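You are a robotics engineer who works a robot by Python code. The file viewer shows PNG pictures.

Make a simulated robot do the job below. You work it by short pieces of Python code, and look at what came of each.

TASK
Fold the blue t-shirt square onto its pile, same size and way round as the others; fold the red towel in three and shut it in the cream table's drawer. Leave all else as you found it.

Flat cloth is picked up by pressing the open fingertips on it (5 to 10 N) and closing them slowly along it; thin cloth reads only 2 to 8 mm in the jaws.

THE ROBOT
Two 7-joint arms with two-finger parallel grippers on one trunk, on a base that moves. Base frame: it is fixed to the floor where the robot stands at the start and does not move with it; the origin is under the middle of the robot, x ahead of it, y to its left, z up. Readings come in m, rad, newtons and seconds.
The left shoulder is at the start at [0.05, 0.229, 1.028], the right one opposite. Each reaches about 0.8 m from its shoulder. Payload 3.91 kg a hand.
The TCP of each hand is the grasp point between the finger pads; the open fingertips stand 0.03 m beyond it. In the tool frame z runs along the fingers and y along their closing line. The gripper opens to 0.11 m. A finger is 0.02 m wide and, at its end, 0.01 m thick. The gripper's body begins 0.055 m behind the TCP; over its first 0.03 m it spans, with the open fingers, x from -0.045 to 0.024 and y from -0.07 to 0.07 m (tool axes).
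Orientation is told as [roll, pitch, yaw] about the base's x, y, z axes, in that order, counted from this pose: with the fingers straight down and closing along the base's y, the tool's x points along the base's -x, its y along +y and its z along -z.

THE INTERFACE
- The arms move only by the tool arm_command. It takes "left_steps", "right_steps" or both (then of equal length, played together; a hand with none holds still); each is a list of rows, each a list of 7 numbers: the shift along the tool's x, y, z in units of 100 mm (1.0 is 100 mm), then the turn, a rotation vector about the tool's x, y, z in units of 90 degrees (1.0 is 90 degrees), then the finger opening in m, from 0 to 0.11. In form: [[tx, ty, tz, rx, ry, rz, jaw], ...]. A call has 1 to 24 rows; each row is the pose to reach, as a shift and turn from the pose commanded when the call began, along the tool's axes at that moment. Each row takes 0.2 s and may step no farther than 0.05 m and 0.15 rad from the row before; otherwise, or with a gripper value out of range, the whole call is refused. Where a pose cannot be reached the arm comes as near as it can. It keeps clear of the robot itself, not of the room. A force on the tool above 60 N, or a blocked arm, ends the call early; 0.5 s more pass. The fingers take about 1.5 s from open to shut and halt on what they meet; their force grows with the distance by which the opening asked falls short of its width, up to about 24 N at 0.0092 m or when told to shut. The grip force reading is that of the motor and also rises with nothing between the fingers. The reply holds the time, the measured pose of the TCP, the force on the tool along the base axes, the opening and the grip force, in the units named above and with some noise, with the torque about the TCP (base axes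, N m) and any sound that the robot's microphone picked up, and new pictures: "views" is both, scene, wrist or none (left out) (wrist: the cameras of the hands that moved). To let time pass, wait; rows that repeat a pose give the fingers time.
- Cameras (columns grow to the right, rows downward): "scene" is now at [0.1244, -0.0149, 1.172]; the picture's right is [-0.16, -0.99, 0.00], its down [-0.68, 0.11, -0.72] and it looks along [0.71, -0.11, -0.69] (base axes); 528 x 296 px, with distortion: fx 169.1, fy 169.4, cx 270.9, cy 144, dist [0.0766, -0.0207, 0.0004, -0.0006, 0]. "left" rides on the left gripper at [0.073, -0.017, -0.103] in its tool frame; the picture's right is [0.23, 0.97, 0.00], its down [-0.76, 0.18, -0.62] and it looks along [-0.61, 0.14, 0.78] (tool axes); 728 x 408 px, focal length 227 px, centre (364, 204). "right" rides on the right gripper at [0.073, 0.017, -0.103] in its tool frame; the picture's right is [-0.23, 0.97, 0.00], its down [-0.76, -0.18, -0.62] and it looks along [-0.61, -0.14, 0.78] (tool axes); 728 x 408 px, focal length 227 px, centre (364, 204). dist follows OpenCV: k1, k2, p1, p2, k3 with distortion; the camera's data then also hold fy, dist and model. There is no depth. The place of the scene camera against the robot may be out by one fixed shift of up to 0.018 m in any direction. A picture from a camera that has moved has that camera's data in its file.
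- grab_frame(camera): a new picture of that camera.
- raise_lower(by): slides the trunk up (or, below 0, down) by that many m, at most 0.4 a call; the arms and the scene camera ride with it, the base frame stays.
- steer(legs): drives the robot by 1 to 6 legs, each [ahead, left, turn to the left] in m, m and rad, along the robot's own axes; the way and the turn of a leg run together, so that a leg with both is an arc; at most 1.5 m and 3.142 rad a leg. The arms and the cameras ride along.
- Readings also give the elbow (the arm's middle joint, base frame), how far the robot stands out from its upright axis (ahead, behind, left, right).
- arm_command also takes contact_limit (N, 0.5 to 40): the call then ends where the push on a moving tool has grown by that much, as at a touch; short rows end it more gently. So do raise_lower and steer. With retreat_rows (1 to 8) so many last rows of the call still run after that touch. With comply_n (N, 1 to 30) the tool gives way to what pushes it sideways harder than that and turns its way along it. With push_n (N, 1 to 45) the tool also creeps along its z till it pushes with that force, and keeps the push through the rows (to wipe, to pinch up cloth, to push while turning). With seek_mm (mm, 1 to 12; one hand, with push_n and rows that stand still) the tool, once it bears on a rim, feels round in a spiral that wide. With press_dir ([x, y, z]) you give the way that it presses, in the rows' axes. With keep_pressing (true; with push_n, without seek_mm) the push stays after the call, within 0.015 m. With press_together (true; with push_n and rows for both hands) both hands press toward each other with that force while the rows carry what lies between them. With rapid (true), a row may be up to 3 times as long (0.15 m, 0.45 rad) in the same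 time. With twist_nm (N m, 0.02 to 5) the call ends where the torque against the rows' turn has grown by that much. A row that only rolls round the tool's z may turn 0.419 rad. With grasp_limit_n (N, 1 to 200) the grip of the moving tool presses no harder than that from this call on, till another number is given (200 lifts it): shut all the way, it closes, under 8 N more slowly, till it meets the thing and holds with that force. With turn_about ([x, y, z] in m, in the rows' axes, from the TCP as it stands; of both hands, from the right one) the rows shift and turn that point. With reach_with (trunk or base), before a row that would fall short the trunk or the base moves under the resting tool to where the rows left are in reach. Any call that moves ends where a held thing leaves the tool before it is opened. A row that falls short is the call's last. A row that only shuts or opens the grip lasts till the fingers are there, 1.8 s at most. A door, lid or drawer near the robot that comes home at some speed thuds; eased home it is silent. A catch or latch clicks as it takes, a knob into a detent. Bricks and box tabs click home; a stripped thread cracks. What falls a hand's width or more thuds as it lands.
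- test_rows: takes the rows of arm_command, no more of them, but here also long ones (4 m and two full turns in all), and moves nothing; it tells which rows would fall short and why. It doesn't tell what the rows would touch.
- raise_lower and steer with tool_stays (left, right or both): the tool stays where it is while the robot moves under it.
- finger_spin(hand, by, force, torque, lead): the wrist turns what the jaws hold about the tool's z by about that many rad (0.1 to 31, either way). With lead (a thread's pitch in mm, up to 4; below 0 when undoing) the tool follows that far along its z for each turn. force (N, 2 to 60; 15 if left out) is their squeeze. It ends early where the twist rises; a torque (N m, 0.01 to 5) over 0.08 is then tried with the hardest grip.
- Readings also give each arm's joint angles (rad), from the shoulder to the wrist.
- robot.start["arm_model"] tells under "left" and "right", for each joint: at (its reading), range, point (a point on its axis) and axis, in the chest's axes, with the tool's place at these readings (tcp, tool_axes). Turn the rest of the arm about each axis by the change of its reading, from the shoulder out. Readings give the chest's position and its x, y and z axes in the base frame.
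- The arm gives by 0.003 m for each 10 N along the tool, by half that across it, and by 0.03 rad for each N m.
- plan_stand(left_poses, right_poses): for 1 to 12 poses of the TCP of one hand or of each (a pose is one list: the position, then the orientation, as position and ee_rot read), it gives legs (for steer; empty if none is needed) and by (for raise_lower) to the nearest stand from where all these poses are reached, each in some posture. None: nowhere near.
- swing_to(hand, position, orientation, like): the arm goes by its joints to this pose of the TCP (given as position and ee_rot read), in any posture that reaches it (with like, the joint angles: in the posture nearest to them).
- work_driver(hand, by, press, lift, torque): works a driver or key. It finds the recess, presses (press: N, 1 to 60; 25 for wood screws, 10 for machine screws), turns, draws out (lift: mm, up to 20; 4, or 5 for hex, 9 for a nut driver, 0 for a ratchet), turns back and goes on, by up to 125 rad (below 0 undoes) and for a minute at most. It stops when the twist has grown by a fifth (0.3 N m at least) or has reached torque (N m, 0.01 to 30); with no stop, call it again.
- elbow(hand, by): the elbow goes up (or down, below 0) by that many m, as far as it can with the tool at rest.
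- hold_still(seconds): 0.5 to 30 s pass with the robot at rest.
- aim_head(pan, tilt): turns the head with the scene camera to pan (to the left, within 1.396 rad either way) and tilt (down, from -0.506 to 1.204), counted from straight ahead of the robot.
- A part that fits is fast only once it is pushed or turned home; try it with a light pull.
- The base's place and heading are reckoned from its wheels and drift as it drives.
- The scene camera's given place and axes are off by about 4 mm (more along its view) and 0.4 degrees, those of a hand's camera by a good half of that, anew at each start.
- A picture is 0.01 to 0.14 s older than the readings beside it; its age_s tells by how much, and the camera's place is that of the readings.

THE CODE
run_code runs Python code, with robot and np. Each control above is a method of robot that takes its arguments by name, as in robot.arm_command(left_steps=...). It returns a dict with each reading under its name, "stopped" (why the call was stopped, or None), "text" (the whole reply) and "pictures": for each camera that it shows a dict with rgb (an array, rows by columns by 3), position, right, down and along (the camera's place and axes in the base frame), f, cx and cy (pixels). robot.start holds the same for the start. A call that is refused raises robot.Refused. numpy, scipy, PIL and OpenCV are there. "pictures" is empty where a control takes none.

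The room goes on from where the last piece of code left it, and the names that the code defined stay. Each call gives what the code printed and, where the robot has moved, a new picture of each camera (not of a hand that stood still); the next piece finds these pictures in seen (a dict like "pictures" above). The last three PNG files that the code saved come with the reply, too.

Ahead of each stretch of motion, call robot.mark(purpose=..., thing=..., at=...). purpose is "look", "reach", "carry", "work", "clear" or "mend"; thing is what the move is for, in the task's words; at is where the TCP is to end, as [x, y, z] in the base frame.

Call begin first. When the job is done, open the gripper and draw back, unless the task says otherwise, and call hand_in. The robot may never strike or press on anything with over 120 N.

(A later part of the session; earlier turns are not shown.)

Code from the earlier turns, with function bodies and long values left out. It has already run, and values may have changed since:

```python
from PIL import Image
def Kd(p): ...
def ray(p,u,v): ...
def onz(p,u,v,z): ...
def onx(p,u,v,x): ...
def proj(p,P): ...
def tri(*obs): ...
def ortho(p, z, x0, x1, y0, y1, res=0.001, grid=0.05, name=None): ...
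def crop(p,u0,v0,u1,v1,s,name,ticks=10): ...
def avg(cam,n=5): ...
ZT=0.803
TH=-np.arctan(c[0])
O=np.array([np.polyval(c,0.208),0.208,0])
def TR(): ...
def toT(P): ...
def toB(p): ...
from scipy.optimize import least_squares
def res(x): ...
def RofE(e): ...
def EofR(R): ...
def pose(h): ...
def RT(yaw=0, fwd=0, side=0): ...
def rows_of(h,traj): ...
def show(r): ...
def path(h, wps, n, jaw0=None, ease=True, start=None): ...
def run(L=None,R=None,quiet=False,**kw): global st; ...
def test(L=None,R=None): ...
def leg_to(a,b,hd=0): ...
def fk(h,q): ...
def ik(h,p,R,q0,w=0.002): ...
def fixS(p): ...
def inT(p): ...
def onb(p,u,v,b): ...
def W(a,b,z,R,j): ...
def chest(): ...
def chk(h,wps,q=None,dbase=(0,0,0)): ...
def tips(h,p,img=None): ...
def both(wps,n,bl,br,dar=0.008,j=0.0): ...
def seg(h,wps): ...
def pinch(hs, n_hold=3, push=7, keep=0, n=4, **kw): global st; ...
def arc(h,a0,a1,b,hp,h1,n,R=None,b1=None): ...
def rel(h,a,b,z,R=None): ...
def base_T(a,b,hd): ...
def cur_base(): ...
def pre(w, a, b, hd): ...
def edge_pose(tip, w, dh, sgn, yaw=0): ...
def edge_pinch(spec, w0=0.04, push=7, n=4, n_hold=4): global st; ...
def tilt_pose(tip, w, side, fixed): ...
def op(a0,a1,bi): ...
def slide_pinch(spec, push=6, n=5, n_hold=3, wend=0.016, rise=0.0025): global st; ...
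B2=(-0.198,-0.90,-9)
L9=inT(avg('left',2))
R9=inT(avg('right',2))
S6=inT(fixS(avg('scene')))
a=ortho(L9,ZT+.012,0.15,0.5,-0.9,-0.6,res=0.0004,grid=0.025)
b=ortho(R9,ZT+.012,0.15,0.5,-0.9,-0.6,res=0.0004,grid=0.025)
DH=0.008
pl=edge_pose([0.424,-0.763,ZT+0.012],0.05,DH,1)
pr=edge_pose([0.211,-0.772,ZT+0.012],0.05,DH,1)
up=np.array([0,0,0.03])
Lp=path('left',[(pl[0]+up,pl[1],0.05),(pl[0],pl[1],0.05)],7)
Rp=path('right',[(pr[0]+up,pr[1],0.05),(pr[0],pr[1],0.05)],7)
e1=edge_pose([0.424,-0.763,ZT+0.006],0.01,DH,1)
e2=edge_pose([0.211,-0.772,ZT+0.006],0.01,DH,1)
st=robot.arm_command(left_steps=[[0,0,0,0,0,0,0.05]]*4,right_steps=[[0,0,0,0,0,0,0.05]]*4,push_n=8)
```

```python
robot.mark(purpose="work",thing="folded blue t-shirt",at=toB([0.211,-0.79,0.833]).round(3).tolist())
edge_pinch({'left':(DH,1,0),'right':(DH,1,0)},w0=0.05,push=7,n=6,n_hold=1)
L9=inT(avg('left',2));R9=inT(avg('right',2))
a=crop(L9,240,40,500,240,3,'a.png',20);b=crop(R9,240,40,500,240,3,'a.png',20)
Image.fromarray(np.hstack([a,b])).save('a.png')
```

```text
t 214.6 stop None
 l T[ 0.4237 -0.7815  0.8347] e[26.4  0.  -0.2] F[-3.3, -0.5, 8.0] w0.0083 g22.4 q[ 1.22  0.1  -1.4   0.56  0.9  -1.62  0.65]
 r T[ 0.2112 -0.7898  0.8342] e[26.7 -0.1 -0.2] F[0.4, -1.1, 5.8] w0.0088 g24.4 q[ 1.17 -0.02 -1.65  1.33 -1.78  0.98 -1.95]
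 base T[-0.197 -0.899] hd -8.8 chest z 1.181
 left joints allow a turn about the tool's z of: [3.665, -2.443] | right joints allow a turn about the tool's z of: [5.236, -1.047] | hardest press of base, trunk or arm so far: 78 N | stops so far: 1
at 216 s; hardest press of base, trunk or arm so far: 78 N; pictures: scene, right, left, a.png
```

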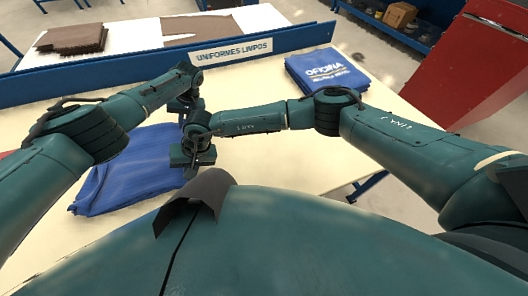

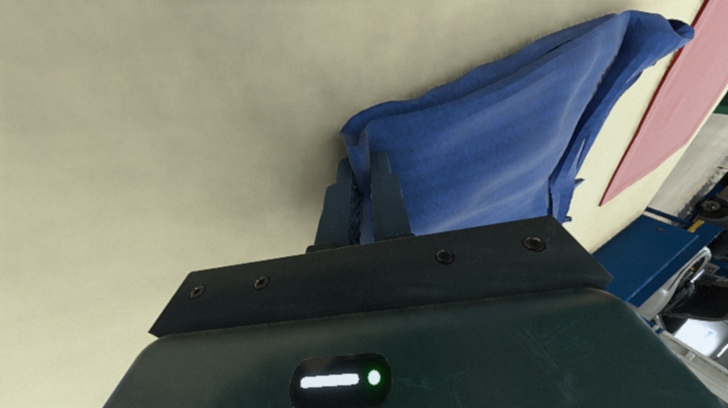

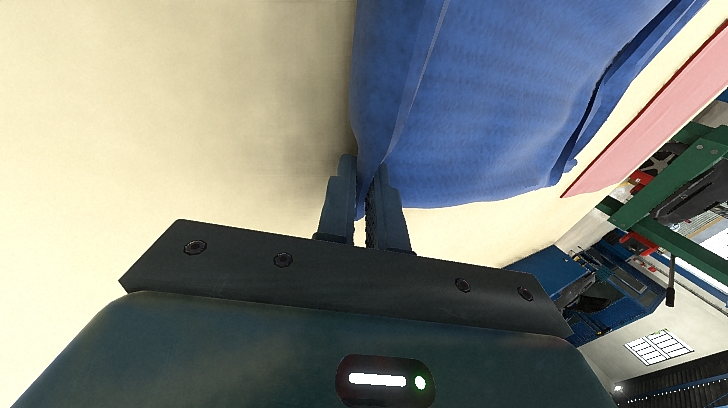

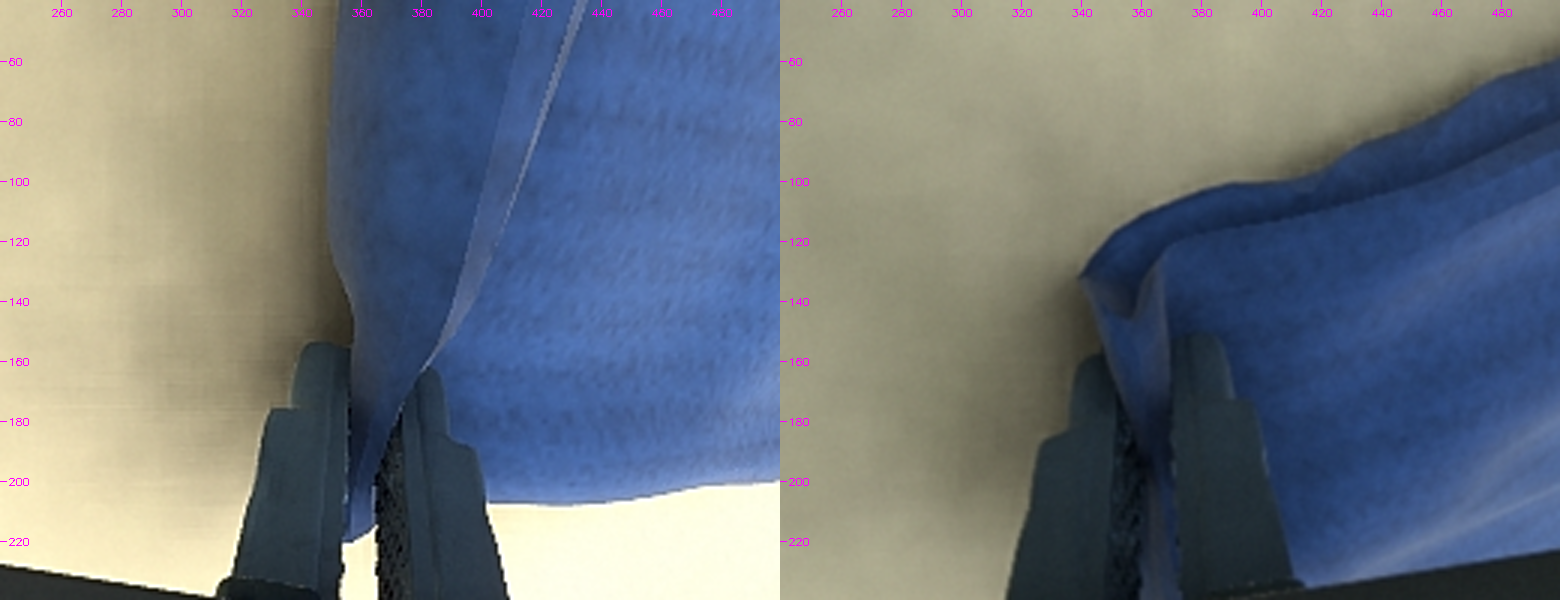

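```python
robot.mark(purpose="carry",thing="folded blue t-shirt",at=toB([0.211,-0.79,1.25]).round(3).tolist())
Lp=path('left',[W(0.424,-0.777,0.875,RT(0,0,22),0),W(0.424,-0.775,1.03,RT(0,0,8),0),W(0.424,-0.80,1.245,RT(0,0,0),0)],18)
Rp=path('right',[W(0.211,-0.785,0.875,RT(0,0,22),0),W(0.211,-0.779,1.03,RT(0,0,8),0),W(0.211,-0.80,1.245,RT(0,0,0),0)],18)
test(Lp,Rp);run(Lp,Rp)
L9=inT(avg('left',2));R9=inT(avg('right',2));S6=inT(fixS(avg('scene')))
crop(S6,60,0,400,200,4,'a.png');
```

```text
every row is in reach
t 222.0 stop stopped in row 18 (left hand): the arm was blocked (arm near the other arm); the commanded pose is now the measured one
 l T[ 0.4245 -0.7914  1.2031] e[1.5 0.  0.2] F[-0.3, 0.0, -0.6] w0.0075 g20.3 q[ 2.04  0.24 -1.89  0.64  1.97 -1.83  0.53]
 r T[ 0.212  -0.7901  1.2035] e[0.9 0.1 0.2] F[0.5, -0.2, -0.9] w0.0082 g23.7 q[ 2.05 -0.33 -1.44  0.92 -1.18  1.8  -1.96]
 base T[-0.197 -0.899] hd -8.8 chest z 1.181
 left joints allow a turn about the tool's z of: [3.491, -2.443] | right joints allow a turn about the tool's z of: [0.349, -1.047] | hardest press of base, trunk or arm so far: 78 N | stops so far: 2 | stopped in row 18 (left hand): the arm was blocked (arm near the other arm); the commanded pose is now the measured one
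at 223 s; hardest press of base, trunk or arm so far: 78 N; pictures: scene, right, left, a.png
```

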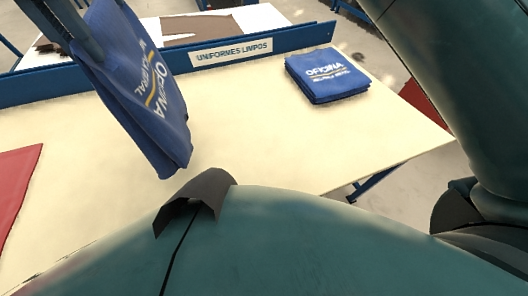

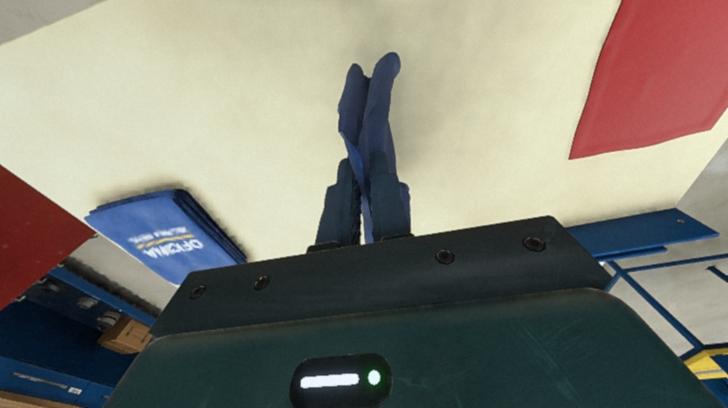

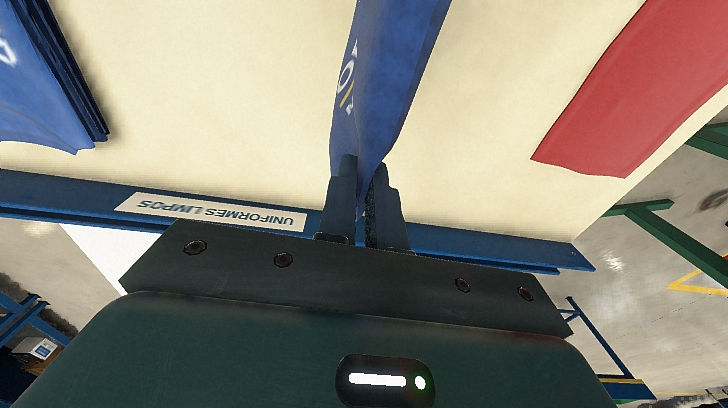

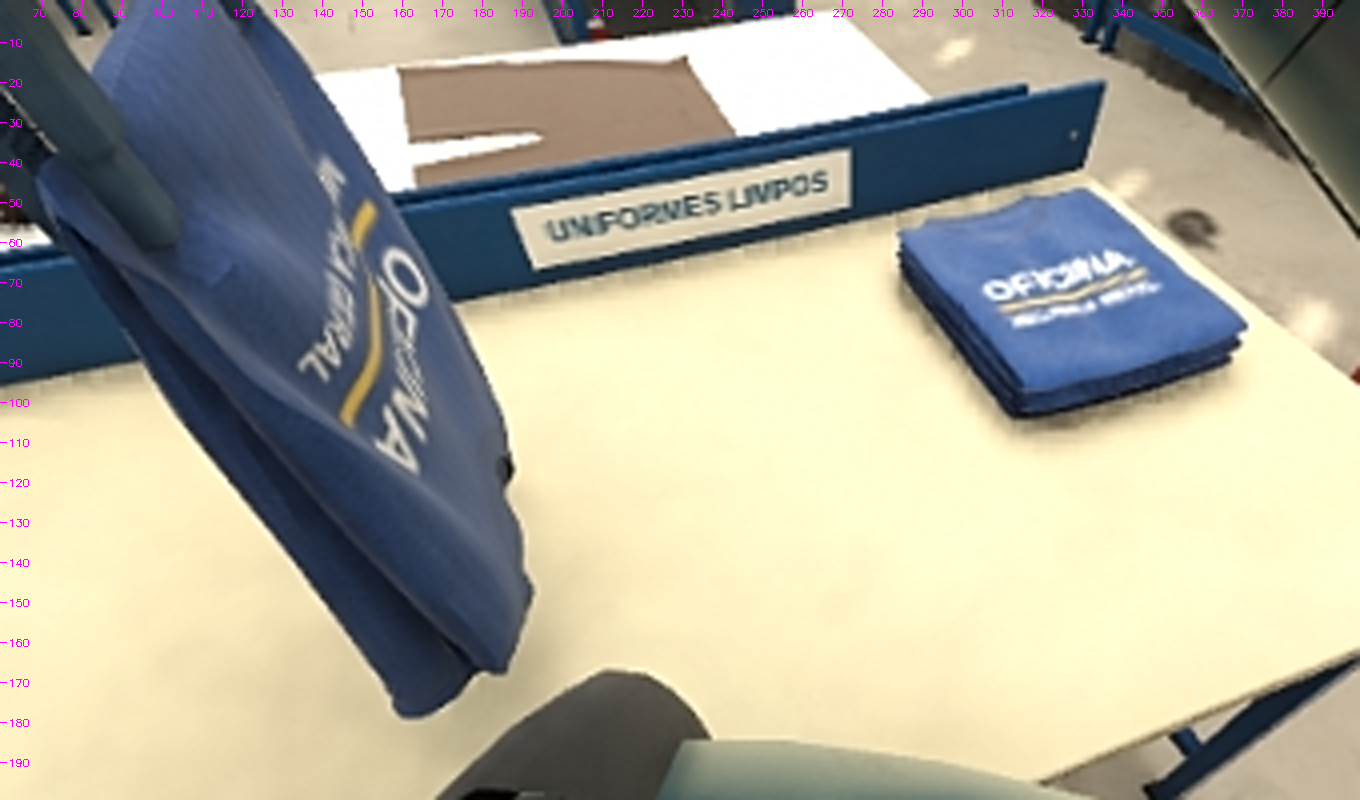

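```python
print(st['stands out'])
def segd(p1,q1,p2,q2):
    s=np.linspace(0,1,12);A=p1+np.outer(s,q1-p1);B=p2+np.outer(s,q2-p2)
    return np.linalg.norm(A[:,None]-B[None],axis=2).min()
def armsegs(h,q):
    t,R,p=fk(h,q);cam=t+R@np.array([0.073,0,-0.103]);return [(p[1],p[3]),(p[3],p[5]),(p[5],t),(t-0.12*R[:,2],cam)]
def armd(ql,qr): return min(segd(*a,*b) for a in armsegs('left',ql) for b in armsegs('right',qr))
print('blocked cfg',armd(np.array(st['left_joint angles']),np.array(st['right_joint angles'])),'ok cfg',armd(np.array([1.37,0.34,-1.18,1.07,1.29,-1.72,0.85]),np.array([1.55,-0.08,-1.55,1.42,-1.61,1.64,-1.81])))
def tipW(a,b,z,fwd,j=0.0):
    R=RT(90,fwd);return (toB([a,b,z])-0.03*R[:,2],R,j)
PT=[(0.72,1.20),(0.72,1.14),(0.64,1.125),(0.5,0.995),(0.368,0.865),(0.31,0.865)]
def evalst(a0,b0,hd,leans,zc=1.266,verbose=False):
    p0,R0=base_T(a0,b0,hd);c=p0+[0,0,zc]
    ql=np.array([1.37,0.34,-1.18,1.07,1.29,-1.72,0.85]);qr=np.array([1.55,-0.08,-1.55,1.42,-1.61,1.64,-1.81]);E=0;D=1;M=9
    for (a,z),le in zip(PT,leans):
        w=tipW(a,-1.352,z,le);ql,e1=ik('left',R0.T@(w[0]-c),R0.T@w[1],ql)
        w=tipW(a,-1.564,z,le);qr,e2=ik('right',R0.T@(w[0]-c),R0.T@w[1],qr)
        d=armd(ql,qr);E=max(E,e1,e2);D=min(D,d);M=min(M,ql[3]-0.3,qr[1]+0.4,2-abs(ql[5]),2-abs(qr[5]),3-abs(qr[6]))
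        if verbose:print(a,z,le,round(e1,4),round(e2,4),round(d,3),ql.round(2),qr.round(2))
    return E,D,M
for hd in(55,65,75):
  for a0 in(0.2,0.27,0.34,0.41):
    for leans in([50,50,50,40,25,25],[55,55,50,30,10,10]):
        print(hd,a0,leans[-1],np.round(evalst(a0,-1.965,hd,leans),3))
```

```text
[0.65, 0.3, 0.35, 0.3]
blocked cfg 0.09211871784510414 ok cfg 0.11949811117726147
55 0.2 25 [ 0.083  0.104 -0.245]
55 0.2 10 [ 0.069  0.107 -0.245]
55 0.27 25 [ 0.099  0.111 -0.245]
55 0.27 10 [ 0.092  0.114 -0.245]
55 0.34 25 [0.107 0.139 0.013]
55 0.34 10 [0.068 0.139 0.019]
55 0.41 25 [0.156 0.139 0.013]
55 0.41 10 [0.116 0.139 0.013]
65 0.2 25 [ 0.095  0.089 -0.245]
65 0.2 10 [ 0.087  0.087 -0.245]
65 0.27 25 [ 0.07   0.106 -0.245]
65 0.27 10 [ 0.061  0.104 -0.245]
65 0.34 25 [ 0.081  0.094 -0.245]
65 0.34 10 [ 0.026  0.138 -0.115]
65 0.41 25 [0.119 0.139 0.013]
65 0.41 10 [0.077 0.139 0.013]
75 0.2 25 [ 0.136  0.091 -0.245]
75 0.2 10 [ 0.127  0.085 -0.245]
75 0.27 25 [ 0.086  0.09  -0.245]
75 0.27 10 [ 0.078  0.089 -0.169]
75 0.34 25 [ 0.043  0.107 -0.167]
75 0.34 10 [ 0.047  0.089 -0.245]
75 0.41 25 [ 0.077  0.075 -0.245]
75 0.41 10 [ 0.033  0.127 -0.069]
at 223 s; hardest press of base, trunk or arm so far: 78 N; pictures: none, as the robot has not moved
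```

```python
PT=[(0.64,1.20),(0.64,1.125),(0.5,0.995),(0.368,0.865),(0.34,0.87)]
for zc in(1.266,1.2):
 for hd in(60,70,80):
  for a0 in(0.25,0.29,0.33,0.37,0.41):
    for leans in([55,55,40,20,15],[60,60,35,5,0]):
        e=evalst(a0,-1.96,hd,leans,zc)
        if e[0]<0.02:print(zc,hd,a0,leans[-1],np.round(e,3))
```

```text
1.266 60 0.25 15 [0.    0.139 0.036]
1.266 60 0.25 0 [0.    0.139 0.022]
1.266 60 0.29 15 [0.004 0.139 0.013]
1.266 60 0.29 0 [0.    0.139 0.013]
1.266 60 0.33 0 [0.    0.139 0.013]
1.266 60 0.37 0 [0.019 0.139 0.013]
1.266 70 0.29 15 [ 0.     0.139 -0.018]
1.266 70 0.29 0 [0.    0.139 0.013]
1.266 70 0.33 15 [0.    0.139 0.013]
1.266 70 0.33 0 [0.    0.139 0.013]
1.266 70 0.37 15 [0.015 0.139 0.013]
1.266 70 0.37 0 [0.    0.139 0.013]
1.266 70 0.41 0 [0.002 0.139 0.013]
1.266 80 0.33 0 [ 0.02   0.097 -0.245]
1.266 80 0.37 15 [0.    0.123 0.013]
1.266 80 0.37 0 [0.    0.131 0.013]
1.266 80 0.41 15 [0.001 0.117 0.013]
1.266 80 0.41 0 [0.    0.13  0.013]
1.2 60 0.25 15 [0.    0.139 0.013]
1.2 60 0.25 0 [0.    0.139 0.013]
1.2 60 0.29 15 [0.    0.139 0.013]
1.2 60 0.29 0 [0.    0.139 0.013]
1.2 60 0.33 0 [0.    0.139 0.013]
1.2 60 0.37 0 [0.016 0.139 0.013]
1.2 70 0.29 15 [ 0.007  0.133 -0.163]
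1.2 70 0.29 0 [ 0.     0.138 -0.053]
1.2 70 0.33 15 [0.    0.139 0.013]
1.2 70 0.33 0 [0.    0.139 0.013]
1.2 70 0.37 15 [0.011 0.139 0.013]
1.2 70 0.37 0 [0.    0.139 0.013]
1.2 70 0.41 0 [0.    0.139 0.013]
1.2 80 0.37 15 [ 0.004  0.115 -0.157]
1.2 80 0.37 0 [0.    0.128 0.013]
1.2 80 0.41 15 [0.    0.124 0.013]
1.2 80 0.41 0 [0.    0.138 0.013]
at 223 s; hardest press of base, trunk or arm so far: 78 N; pictures: none, as the robot has not moved
```

```python
evalst(0.33,-1.96,70,[55,55,40,20,15],1.266,True)
robot.mark(purpose="carry",thing="folded blue t-shirt",at=toB([0.70,-1.564,1.25]).round(3).tolist())
st=robot.raise_lower(by=0.085);show(st)
B3=(0.33,-1.96,70)
Lp=path('left',[pre(tipW(0.64,-1.3515,1.235,55),*B3)],12)
Rp=path('right',[pre(tipW(0.64,-1.5645,1.235,55),*B3)],12)
print([round(float(np.linalg.norm((l[0]+.03*l[1][:,2])-(r[0]+.03*r[1][:,2]))),4) for l,r in zip(Lp,Rp)])
test(Lp,Rp)
```

```text
0.64 1.2 55 0.0 0.0 0.139 [ 1.44  0.01 -0.83  0.7   1.5  -1.16  0.85] [ 2.13  0.13 -2.04  1.65 -1.57  1.99 -2.23]
0.64 1.125 55 0.0 0.0 0.139 [ 1.3   0.02 -0.85  0.73  1.49 -1.07  0.78] [ 2.    0.1  -2.11  1.67 -1.64  1.91 -2.11]
0.5 0.995 40 0.0 0.0 0.139 [ 1.08  0.35 -0.95  1.09  1.41 -1.16  0.82] [ 1.7  -0.17 -2.05  1.44 -1.61  1.75 -1.92]
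0.368 0.865 20 0.0 0.0 0.139 [ 0.97  0.5  -1.09  1.07  1.29 -1.21  0.76] [ 1.38 -0.38 -2.06  1.1  -1.68  1.44 -1.94]
0.34 0.87 15 0.0 0.0 0.139 [ 0.99  0.55 -1.11  1.12  1.26 -1.28  0.8 ] [ 1.35 -0.38 -1.99  1.09 -1.71  1.43 -1.94]
t 224.9 stop None
 l T[ 0.4249 -0.7918  1.2876] e[1.6 0.  0.2] F[-0.5, -0.2, -1.1] w0.0075 g20.4 q[ 2.03  0.24 -1.89  0.65  1.97 -1.83  0.53]
 r T[ 0.2126 -0.7905  1.2879] e[1.  0.  0.2] F[0.5, 0.0, -0.8] w0.0082 g23.7 q[ 2.04 -0.32 -1.44  0.93 -1.19  1.79 -1.96]
 base T[-0.197 -0.899] hd -8.8 chest z 1.267
 hardest press of base, trunk or arm so far: 78 N | stops so far: 2
[0.2121, 0.2119, 0.2117, 0.2116, 0.2115, 0.2116, 0.2117, 0.2119, 0.2122, 0.2125, 0.2128, 0.213]
every row is in reach
at 225 s; hardest press of base, trunk or arm so far: 78 N; pictures: scene, right, left
```

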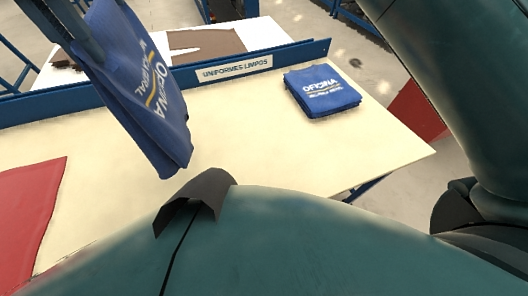

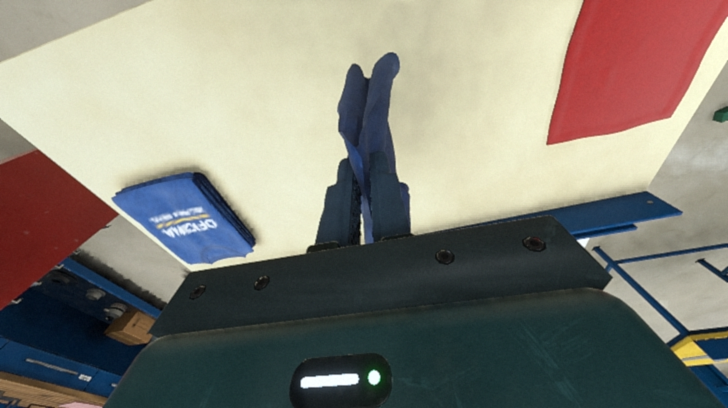

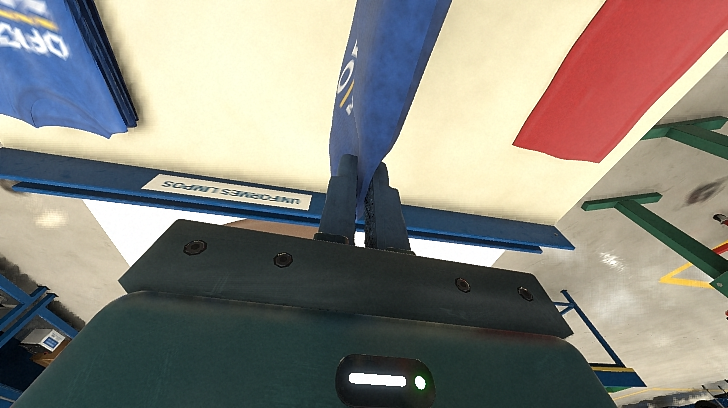

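```python
Lp=path('left',[pre(tipW(0.635,-1.351,1.225,50),*B3)],12)
Rp=path('right',[pre(tipW(0.635,-1.565,1.225,50),*B3)],12)
run(Lp,Rp)
def legs_via(pts):
    global st
    keep=st;out=[]
    for a,b,hd in pts:
        out.append(leg_to(a,b,hd));P=toB([a,b,0]);st=dict(st);st['robot x, y, heading']=[P[0],P[1],TH+np.radians(hd)]
    st=keep;return out
if not st['stopped']:
    lg=legs_via([(-0.34,-1.98,25),(0.36,-2.03,70)]);print(np.round(lg,3))
    st=robot.steer(legs=lg);show(st)
    L9=inT(avg('left',2));R9=inT(avg('right',2));S6=inT(fixS(avg('scene')))
    ortho(S6,ZT,-0.1,0.9,-1.9,-1.0,res=0.001,grid=0.05,name='c.png');
    a=ortho(L9,0.85,0.2,0.85,-1.75,-1.15,res=0.0008,grid=0.05)
    b=ortho(R9,0.85,0.2,0.85,-1.75,-1.15,res=0.0008,grid=0.05)
    Image.fromarray(np.hstack([a,b])).save('b.png')
```

```text
t 228.2 stop None
 l T[ 0.4547 -1.0574  1.2453] e[-50.1   0.1  11. ] F[0.4, 0.3, -0.9] w0.0073 g19.9 q[ 1.74  0.01 -1.53  0.53  2.22 -1.08  0.76]
 r T[ 0.2443 -1.0994  1.2442] e[-49.8   0.   11. ] F[0.5, -0.1, 0.1] w0.0077 g22.1 q[ 2.34  0.09 -2.18  1.62 -1.35  1.8  -2.32]
 base T[-0.197 -0.899] hd -8.8 chest z 1.266
 left joints allow a turn about the tool's z of: [3.84, -2.269] | right joints allow a turn about the tool's z of: [5.411, -0.698] | hardest press of base, trunk or arm so far: 78 N | stops so far: 2
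[[-0.298 -1.065  0.59 ]
 [ 0.447 -0.564  0.785]]
t 242.9 stop None
 l T[ 0.5779 -1.348   1.2455] e[-50.1   0.   95. ] F[0.0, 0.2, -0.9] w0.0071 g19.6 q[ 1.74  0.02 -1.53  0.56  2.21 -1.06  0.78]
 r T[ 0.596  -1.5612  1.2445] e[-50.    0.   94.9] F[0.2, 0.6, -0.5] w0.0075 g22.0 q[ 2.34  0.09 -2.18  1.62 -1.36  1.8  -2.32]
 base T[ 0.349 -1.982] hd 75.6 chest z 1.266
 hardest press of base, trunk or arm so far: 78 N | stops so far: 2
at 244 s; hardest press of base, trunk or arm so far: 78 N; pictures: scene, right, left, c.png, b.png
```

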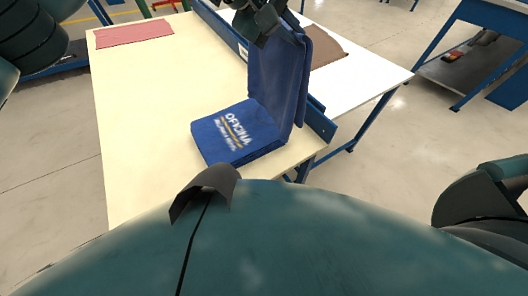

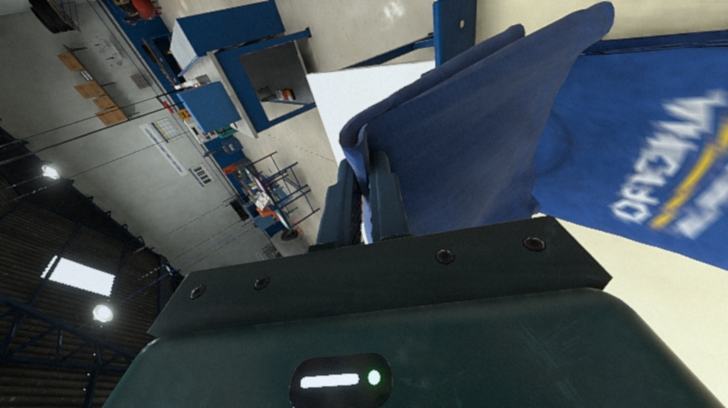

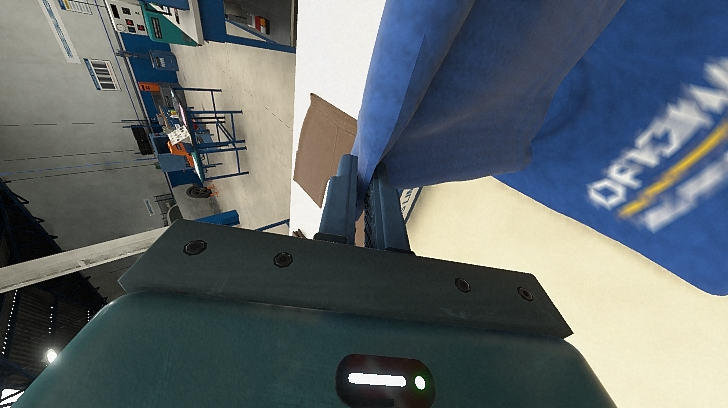

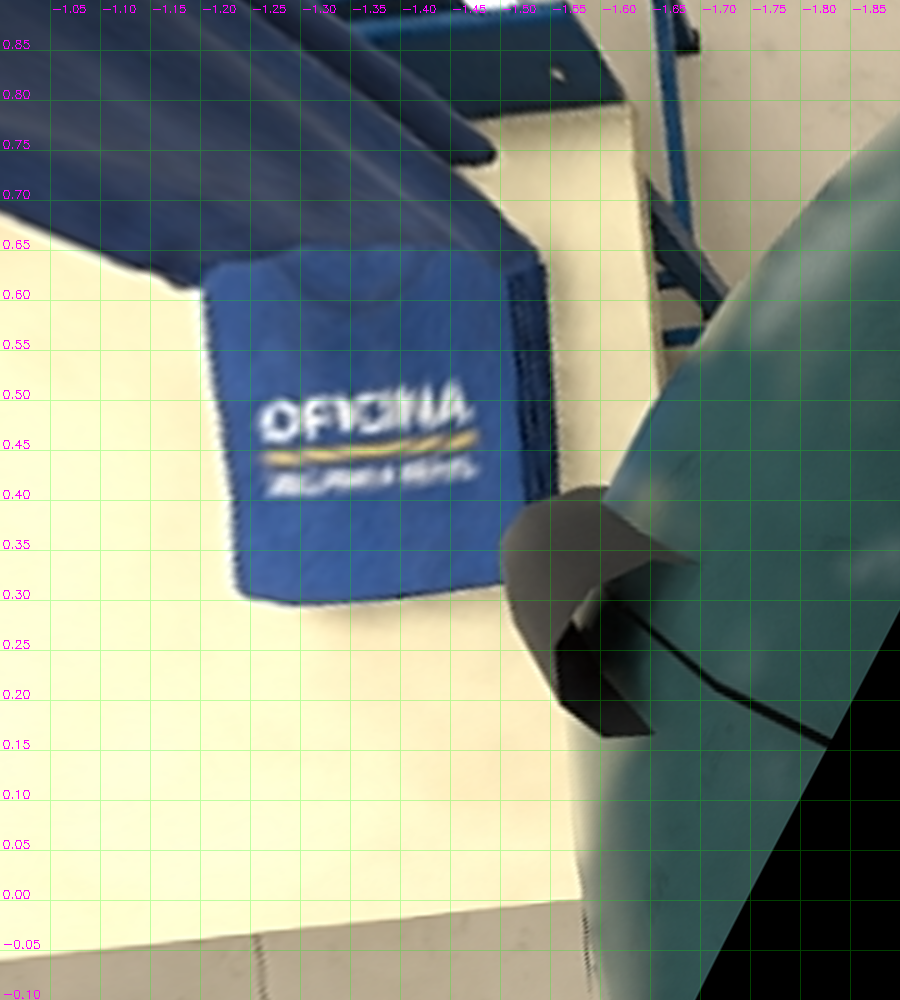

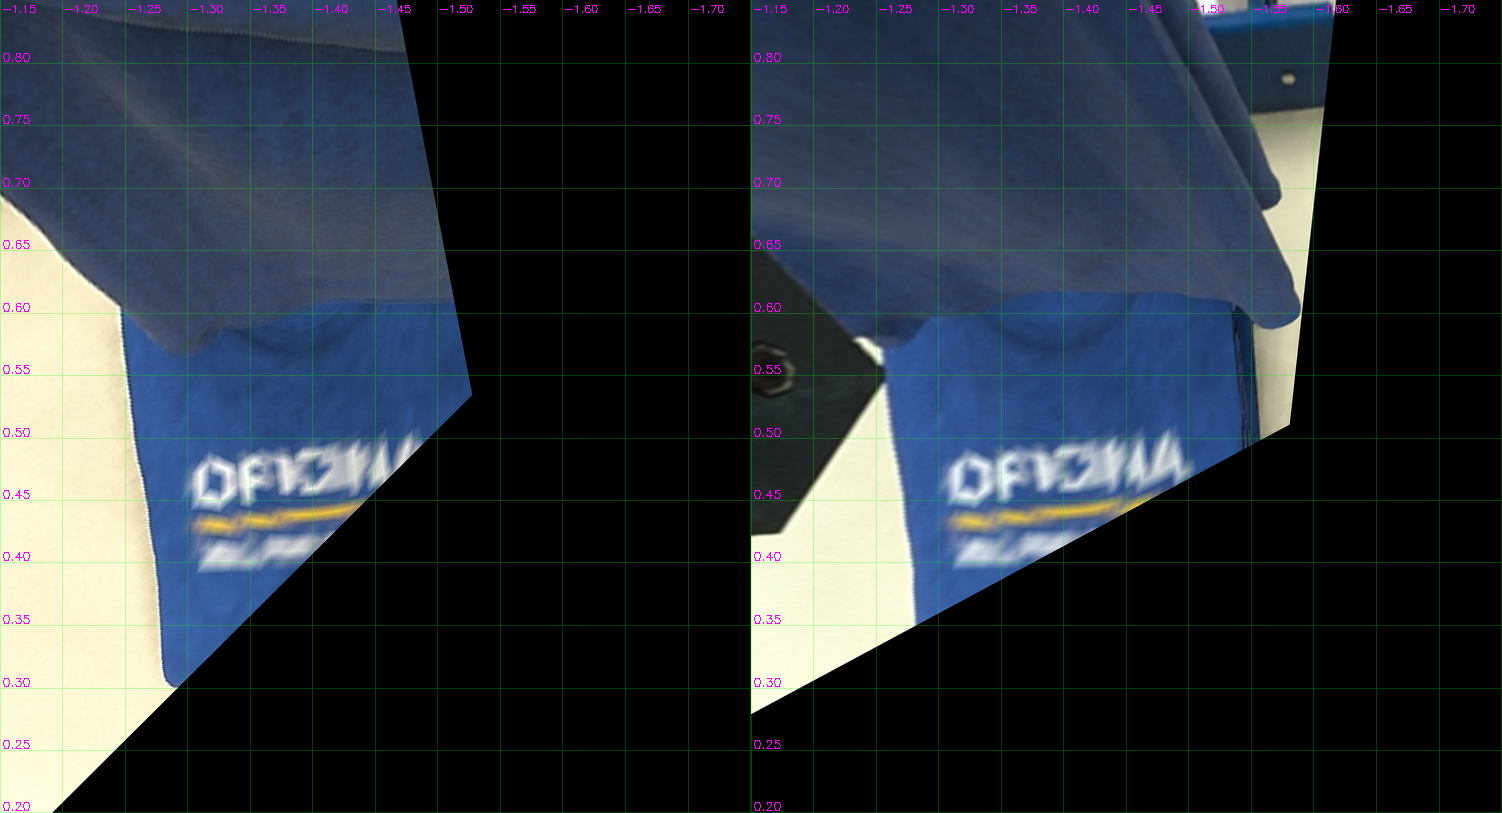

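```python
def rereg(items):
    # items: (measured xy in present T, true a or None, true b or None)
    global TH,O
    def g(x):
        c,s=np.cos(x[2]),np.sin(x[2]);o=[]
        for m,ta,tb in items:
            p=np.array([c*m[0]-s*m[1]+x[0],s*m[0]+c*m[1]+x[1]])
            if ta is not None:o.append(p[0]-ta)
            if tb is not None:o.append(p[1]-tb)
        return o
    s=least_squares(g,np.zeros(3));x=s.x;print('rereg',x[:2].round(3),np.degrees(x[2]).round(2),'res',np.round(s.fun,3))
    c,sn=np.cos(x[2]),np.sin(x[2]);Ri=np.array([[c,sn],[-sn,c]]);o=-Ri@x[:2]
    O=toB([o[0],o[1],0]);TH=TH-x[2]
def edgepts(img_T,z,pts):
    return [onz(img_T,u,v,z)[:2] for u,v in pts]
crop(S6,70,0,360,240,5,'a.png',10);
```

```text
at 244 s; hardest press of base, trunk or arm so far: 78 N; pictures: a.png
```

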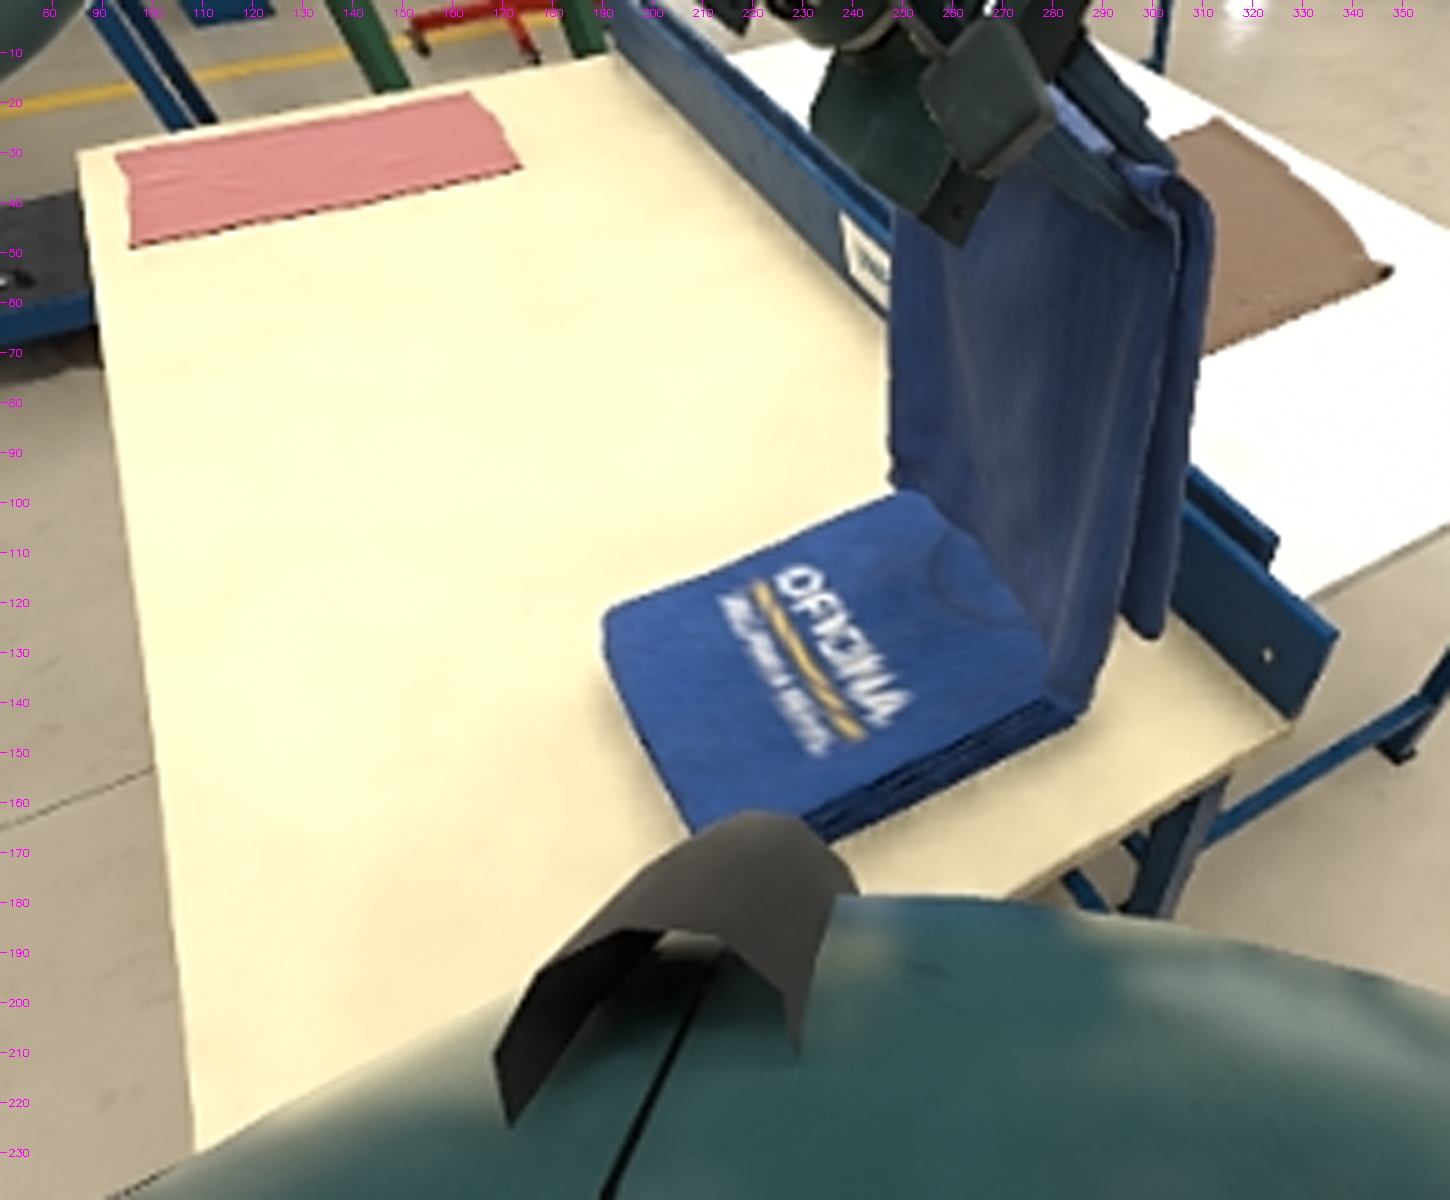

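```python
P=lambda u,v,z=ZT:onz(S6,u,v,z)[:2]
rereg([(P(108.3,229),0,None),(P(100.4,153),0,None),(P(90.4,70),0,None),(P(326.5,143.5),0.793,-1.695),(P(272,178),None,-1.695),(P(246,63),0.793,None)])
show(st)
L9=inT(avg('left',2));R9=inT(avg('right',2));S6=inT(fixS(avg('scene')))
ortho(S6,0.85,0.2,0.85,-1.75,-1.15,res=0.0007,grid=0.05,name='c.png');
a=ortho(L9,0.85,0.2,0.85,-1.75,-1.15,res=0.0008,grid=0.05)
b=ortho(R9,0.85,0.2,0.85,-1.75,-1.15,res=0.0008,grid=0.05)
Image.fromarray(np.hstack([a,b])).save('b.png')
print('yellow L',tri((S6,221.5,116),(L9,621,215),(R9,648,228)))
print('hem near corner',tri((S6,285,143),(R9,611,5)))
print('shoulder near corner',tri((S6,299.5,127),(R9,520,26)))
print('hem far corner',tri((S6,247.5,96),(L9,528,168)), tri((L9,528,168),(R9,539,209)))
print([ (toT(pose(h)[0]+0.03*pose(h)[1][:,2])).round(3) for h in('left','right')])
```

```text
rereg [0.161 0.003] -5.79 res [ 0.003  0.001  0.002 -0.004  0.004 -0.004 -0.002]
t 242.9 stop None
 l T[ 0.6005 -1.3968  1.2455] e[-50.1   0.   89.3] F[0.0, 0.2, -0.9] w0.0071 g19.6 q[ 1.74  0.02 -1.53  0.56  2.21 -1.06  0.78]
 r T[ 0.597  -1.6107  1.2445] e[-50.    0.   89.1] F[0.2, 0.6, -0.5] w0.0075 g22.0 q[ 2.34  0.09 -2.18  1.62 -1.36  1.8  -2.32]
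 base T[ 0.309 -2.005] hd 69.8 chest z 1.266
 hardest press of base, trunk or arm so far: 78 N | stops so far: 2
yellow L (array([ 0.46339644, -1.34141058,  0.84853165]), [0.0062, 0.006, 0.0025])
hem near corner (array([ 0.59055638, -1.6431231 ,  0.89924066]), [0.0068, 0.0068])
shoulder near corner (array([ 0.65424674, -1.64195955,  0.94542255]), [0.0028, 0.0028])
hem far corner (array([ 0.59100716, -1.36001328,  0.91223932]), [0.0069, 0.0069]) (array([ 0.58906806, -1.355984  ,  0.90499801]), [0.0035, 0.0035])
[array([ 0.624, -1.397,  1.226]), array([ 0.62 , -1.611,  1.225])]
at 244 s; hardest press of base, trunk or arm so far: 78 N; pictures: c.png, b.png
```

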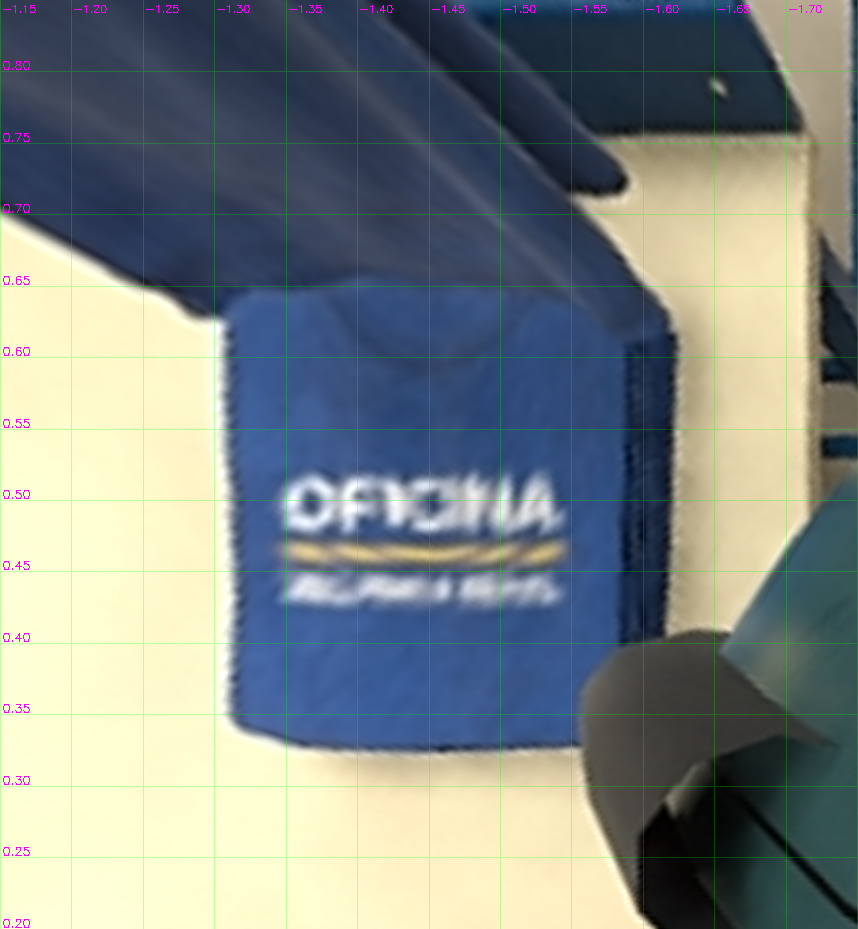

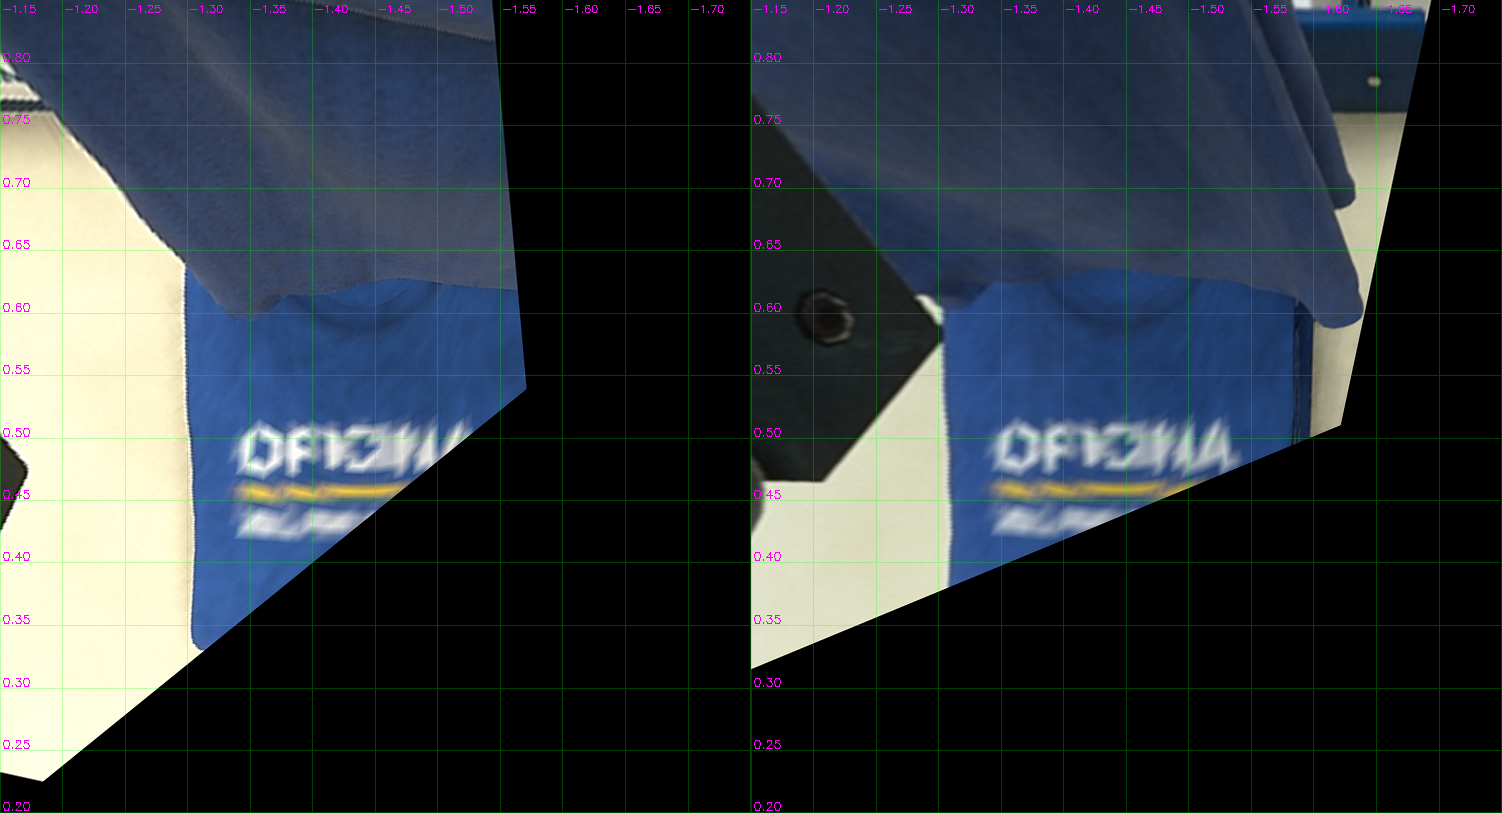

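```python
robot.mark(purpose="carry",thing="folded blue t-shirt",at=toB([0.70,-1.556,1.17]).round(3).tolist())
st=robot.steer(legs=[leg_to(0.402,-1.958,69.8)]);show(st)
def tipT(h): 
    p,R=pose(h);return toT(p+0.03*R[:,2])
print(tipT('left'),tipT('right'))
L9=inT(avg('left',2));R9=inT(avg('right',2));S6=inT(fixS(avg('scene')))
a=ortho(L9,0.85,0.2,0.85,-1.75,-1.15,res=0.0008,grid=0.05)
b=ortho(R9,0.85,0.2,0.85,-1.75,-1.15,res=0.0008,grid=0.05)
Image.fromarray(np.hstack([a,b])).save('b.png')
ortho(S6,0.85,0.2,0.85,-1.75,-1.15,res=0.0007,grid=0.05,name='c.png');
```

```text
t 248.2 stop stopped in leg 1: the robot was blocked (the scanner: something stands in the base's way); the commanded pose is now the measured one
 l T[ 0.6761 -1.3574  1.2451] e[-50.1   0.   89.3] F[0.1, 0.3, -1.2] w0.0071 g19.4 q[ 1.74  0.02 -1.53  0.56  2.21 -1.06  0.78]
 r T[ 0.6725 -1.5711  1.2443] e[-50.    0.1  89.2] F[0.5, 1.1, 0.0] w0.0075 g21.7 q[ 2.34  0.09 -2.18  1.62 -1.36  1.8  -2.32]
 base T[ 0.385 -1.962] hd 69.5 chest z 1.266
 hardest press of base, trunk or arm so far: 78 N | stops so far: 3 | stopped in leg 1: the robot was blocked (the scanner: something stands in the base's way); the commanded pose is now the measured one
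[ 0.69910589 -1.35768434  1.22584708] [ 0.69551483 -1.57144144  1.22502412]
at 248 s; hardest press of base, trunk or arm so far: 78 N; pictures: scene, right, left, b.png, c.png
```

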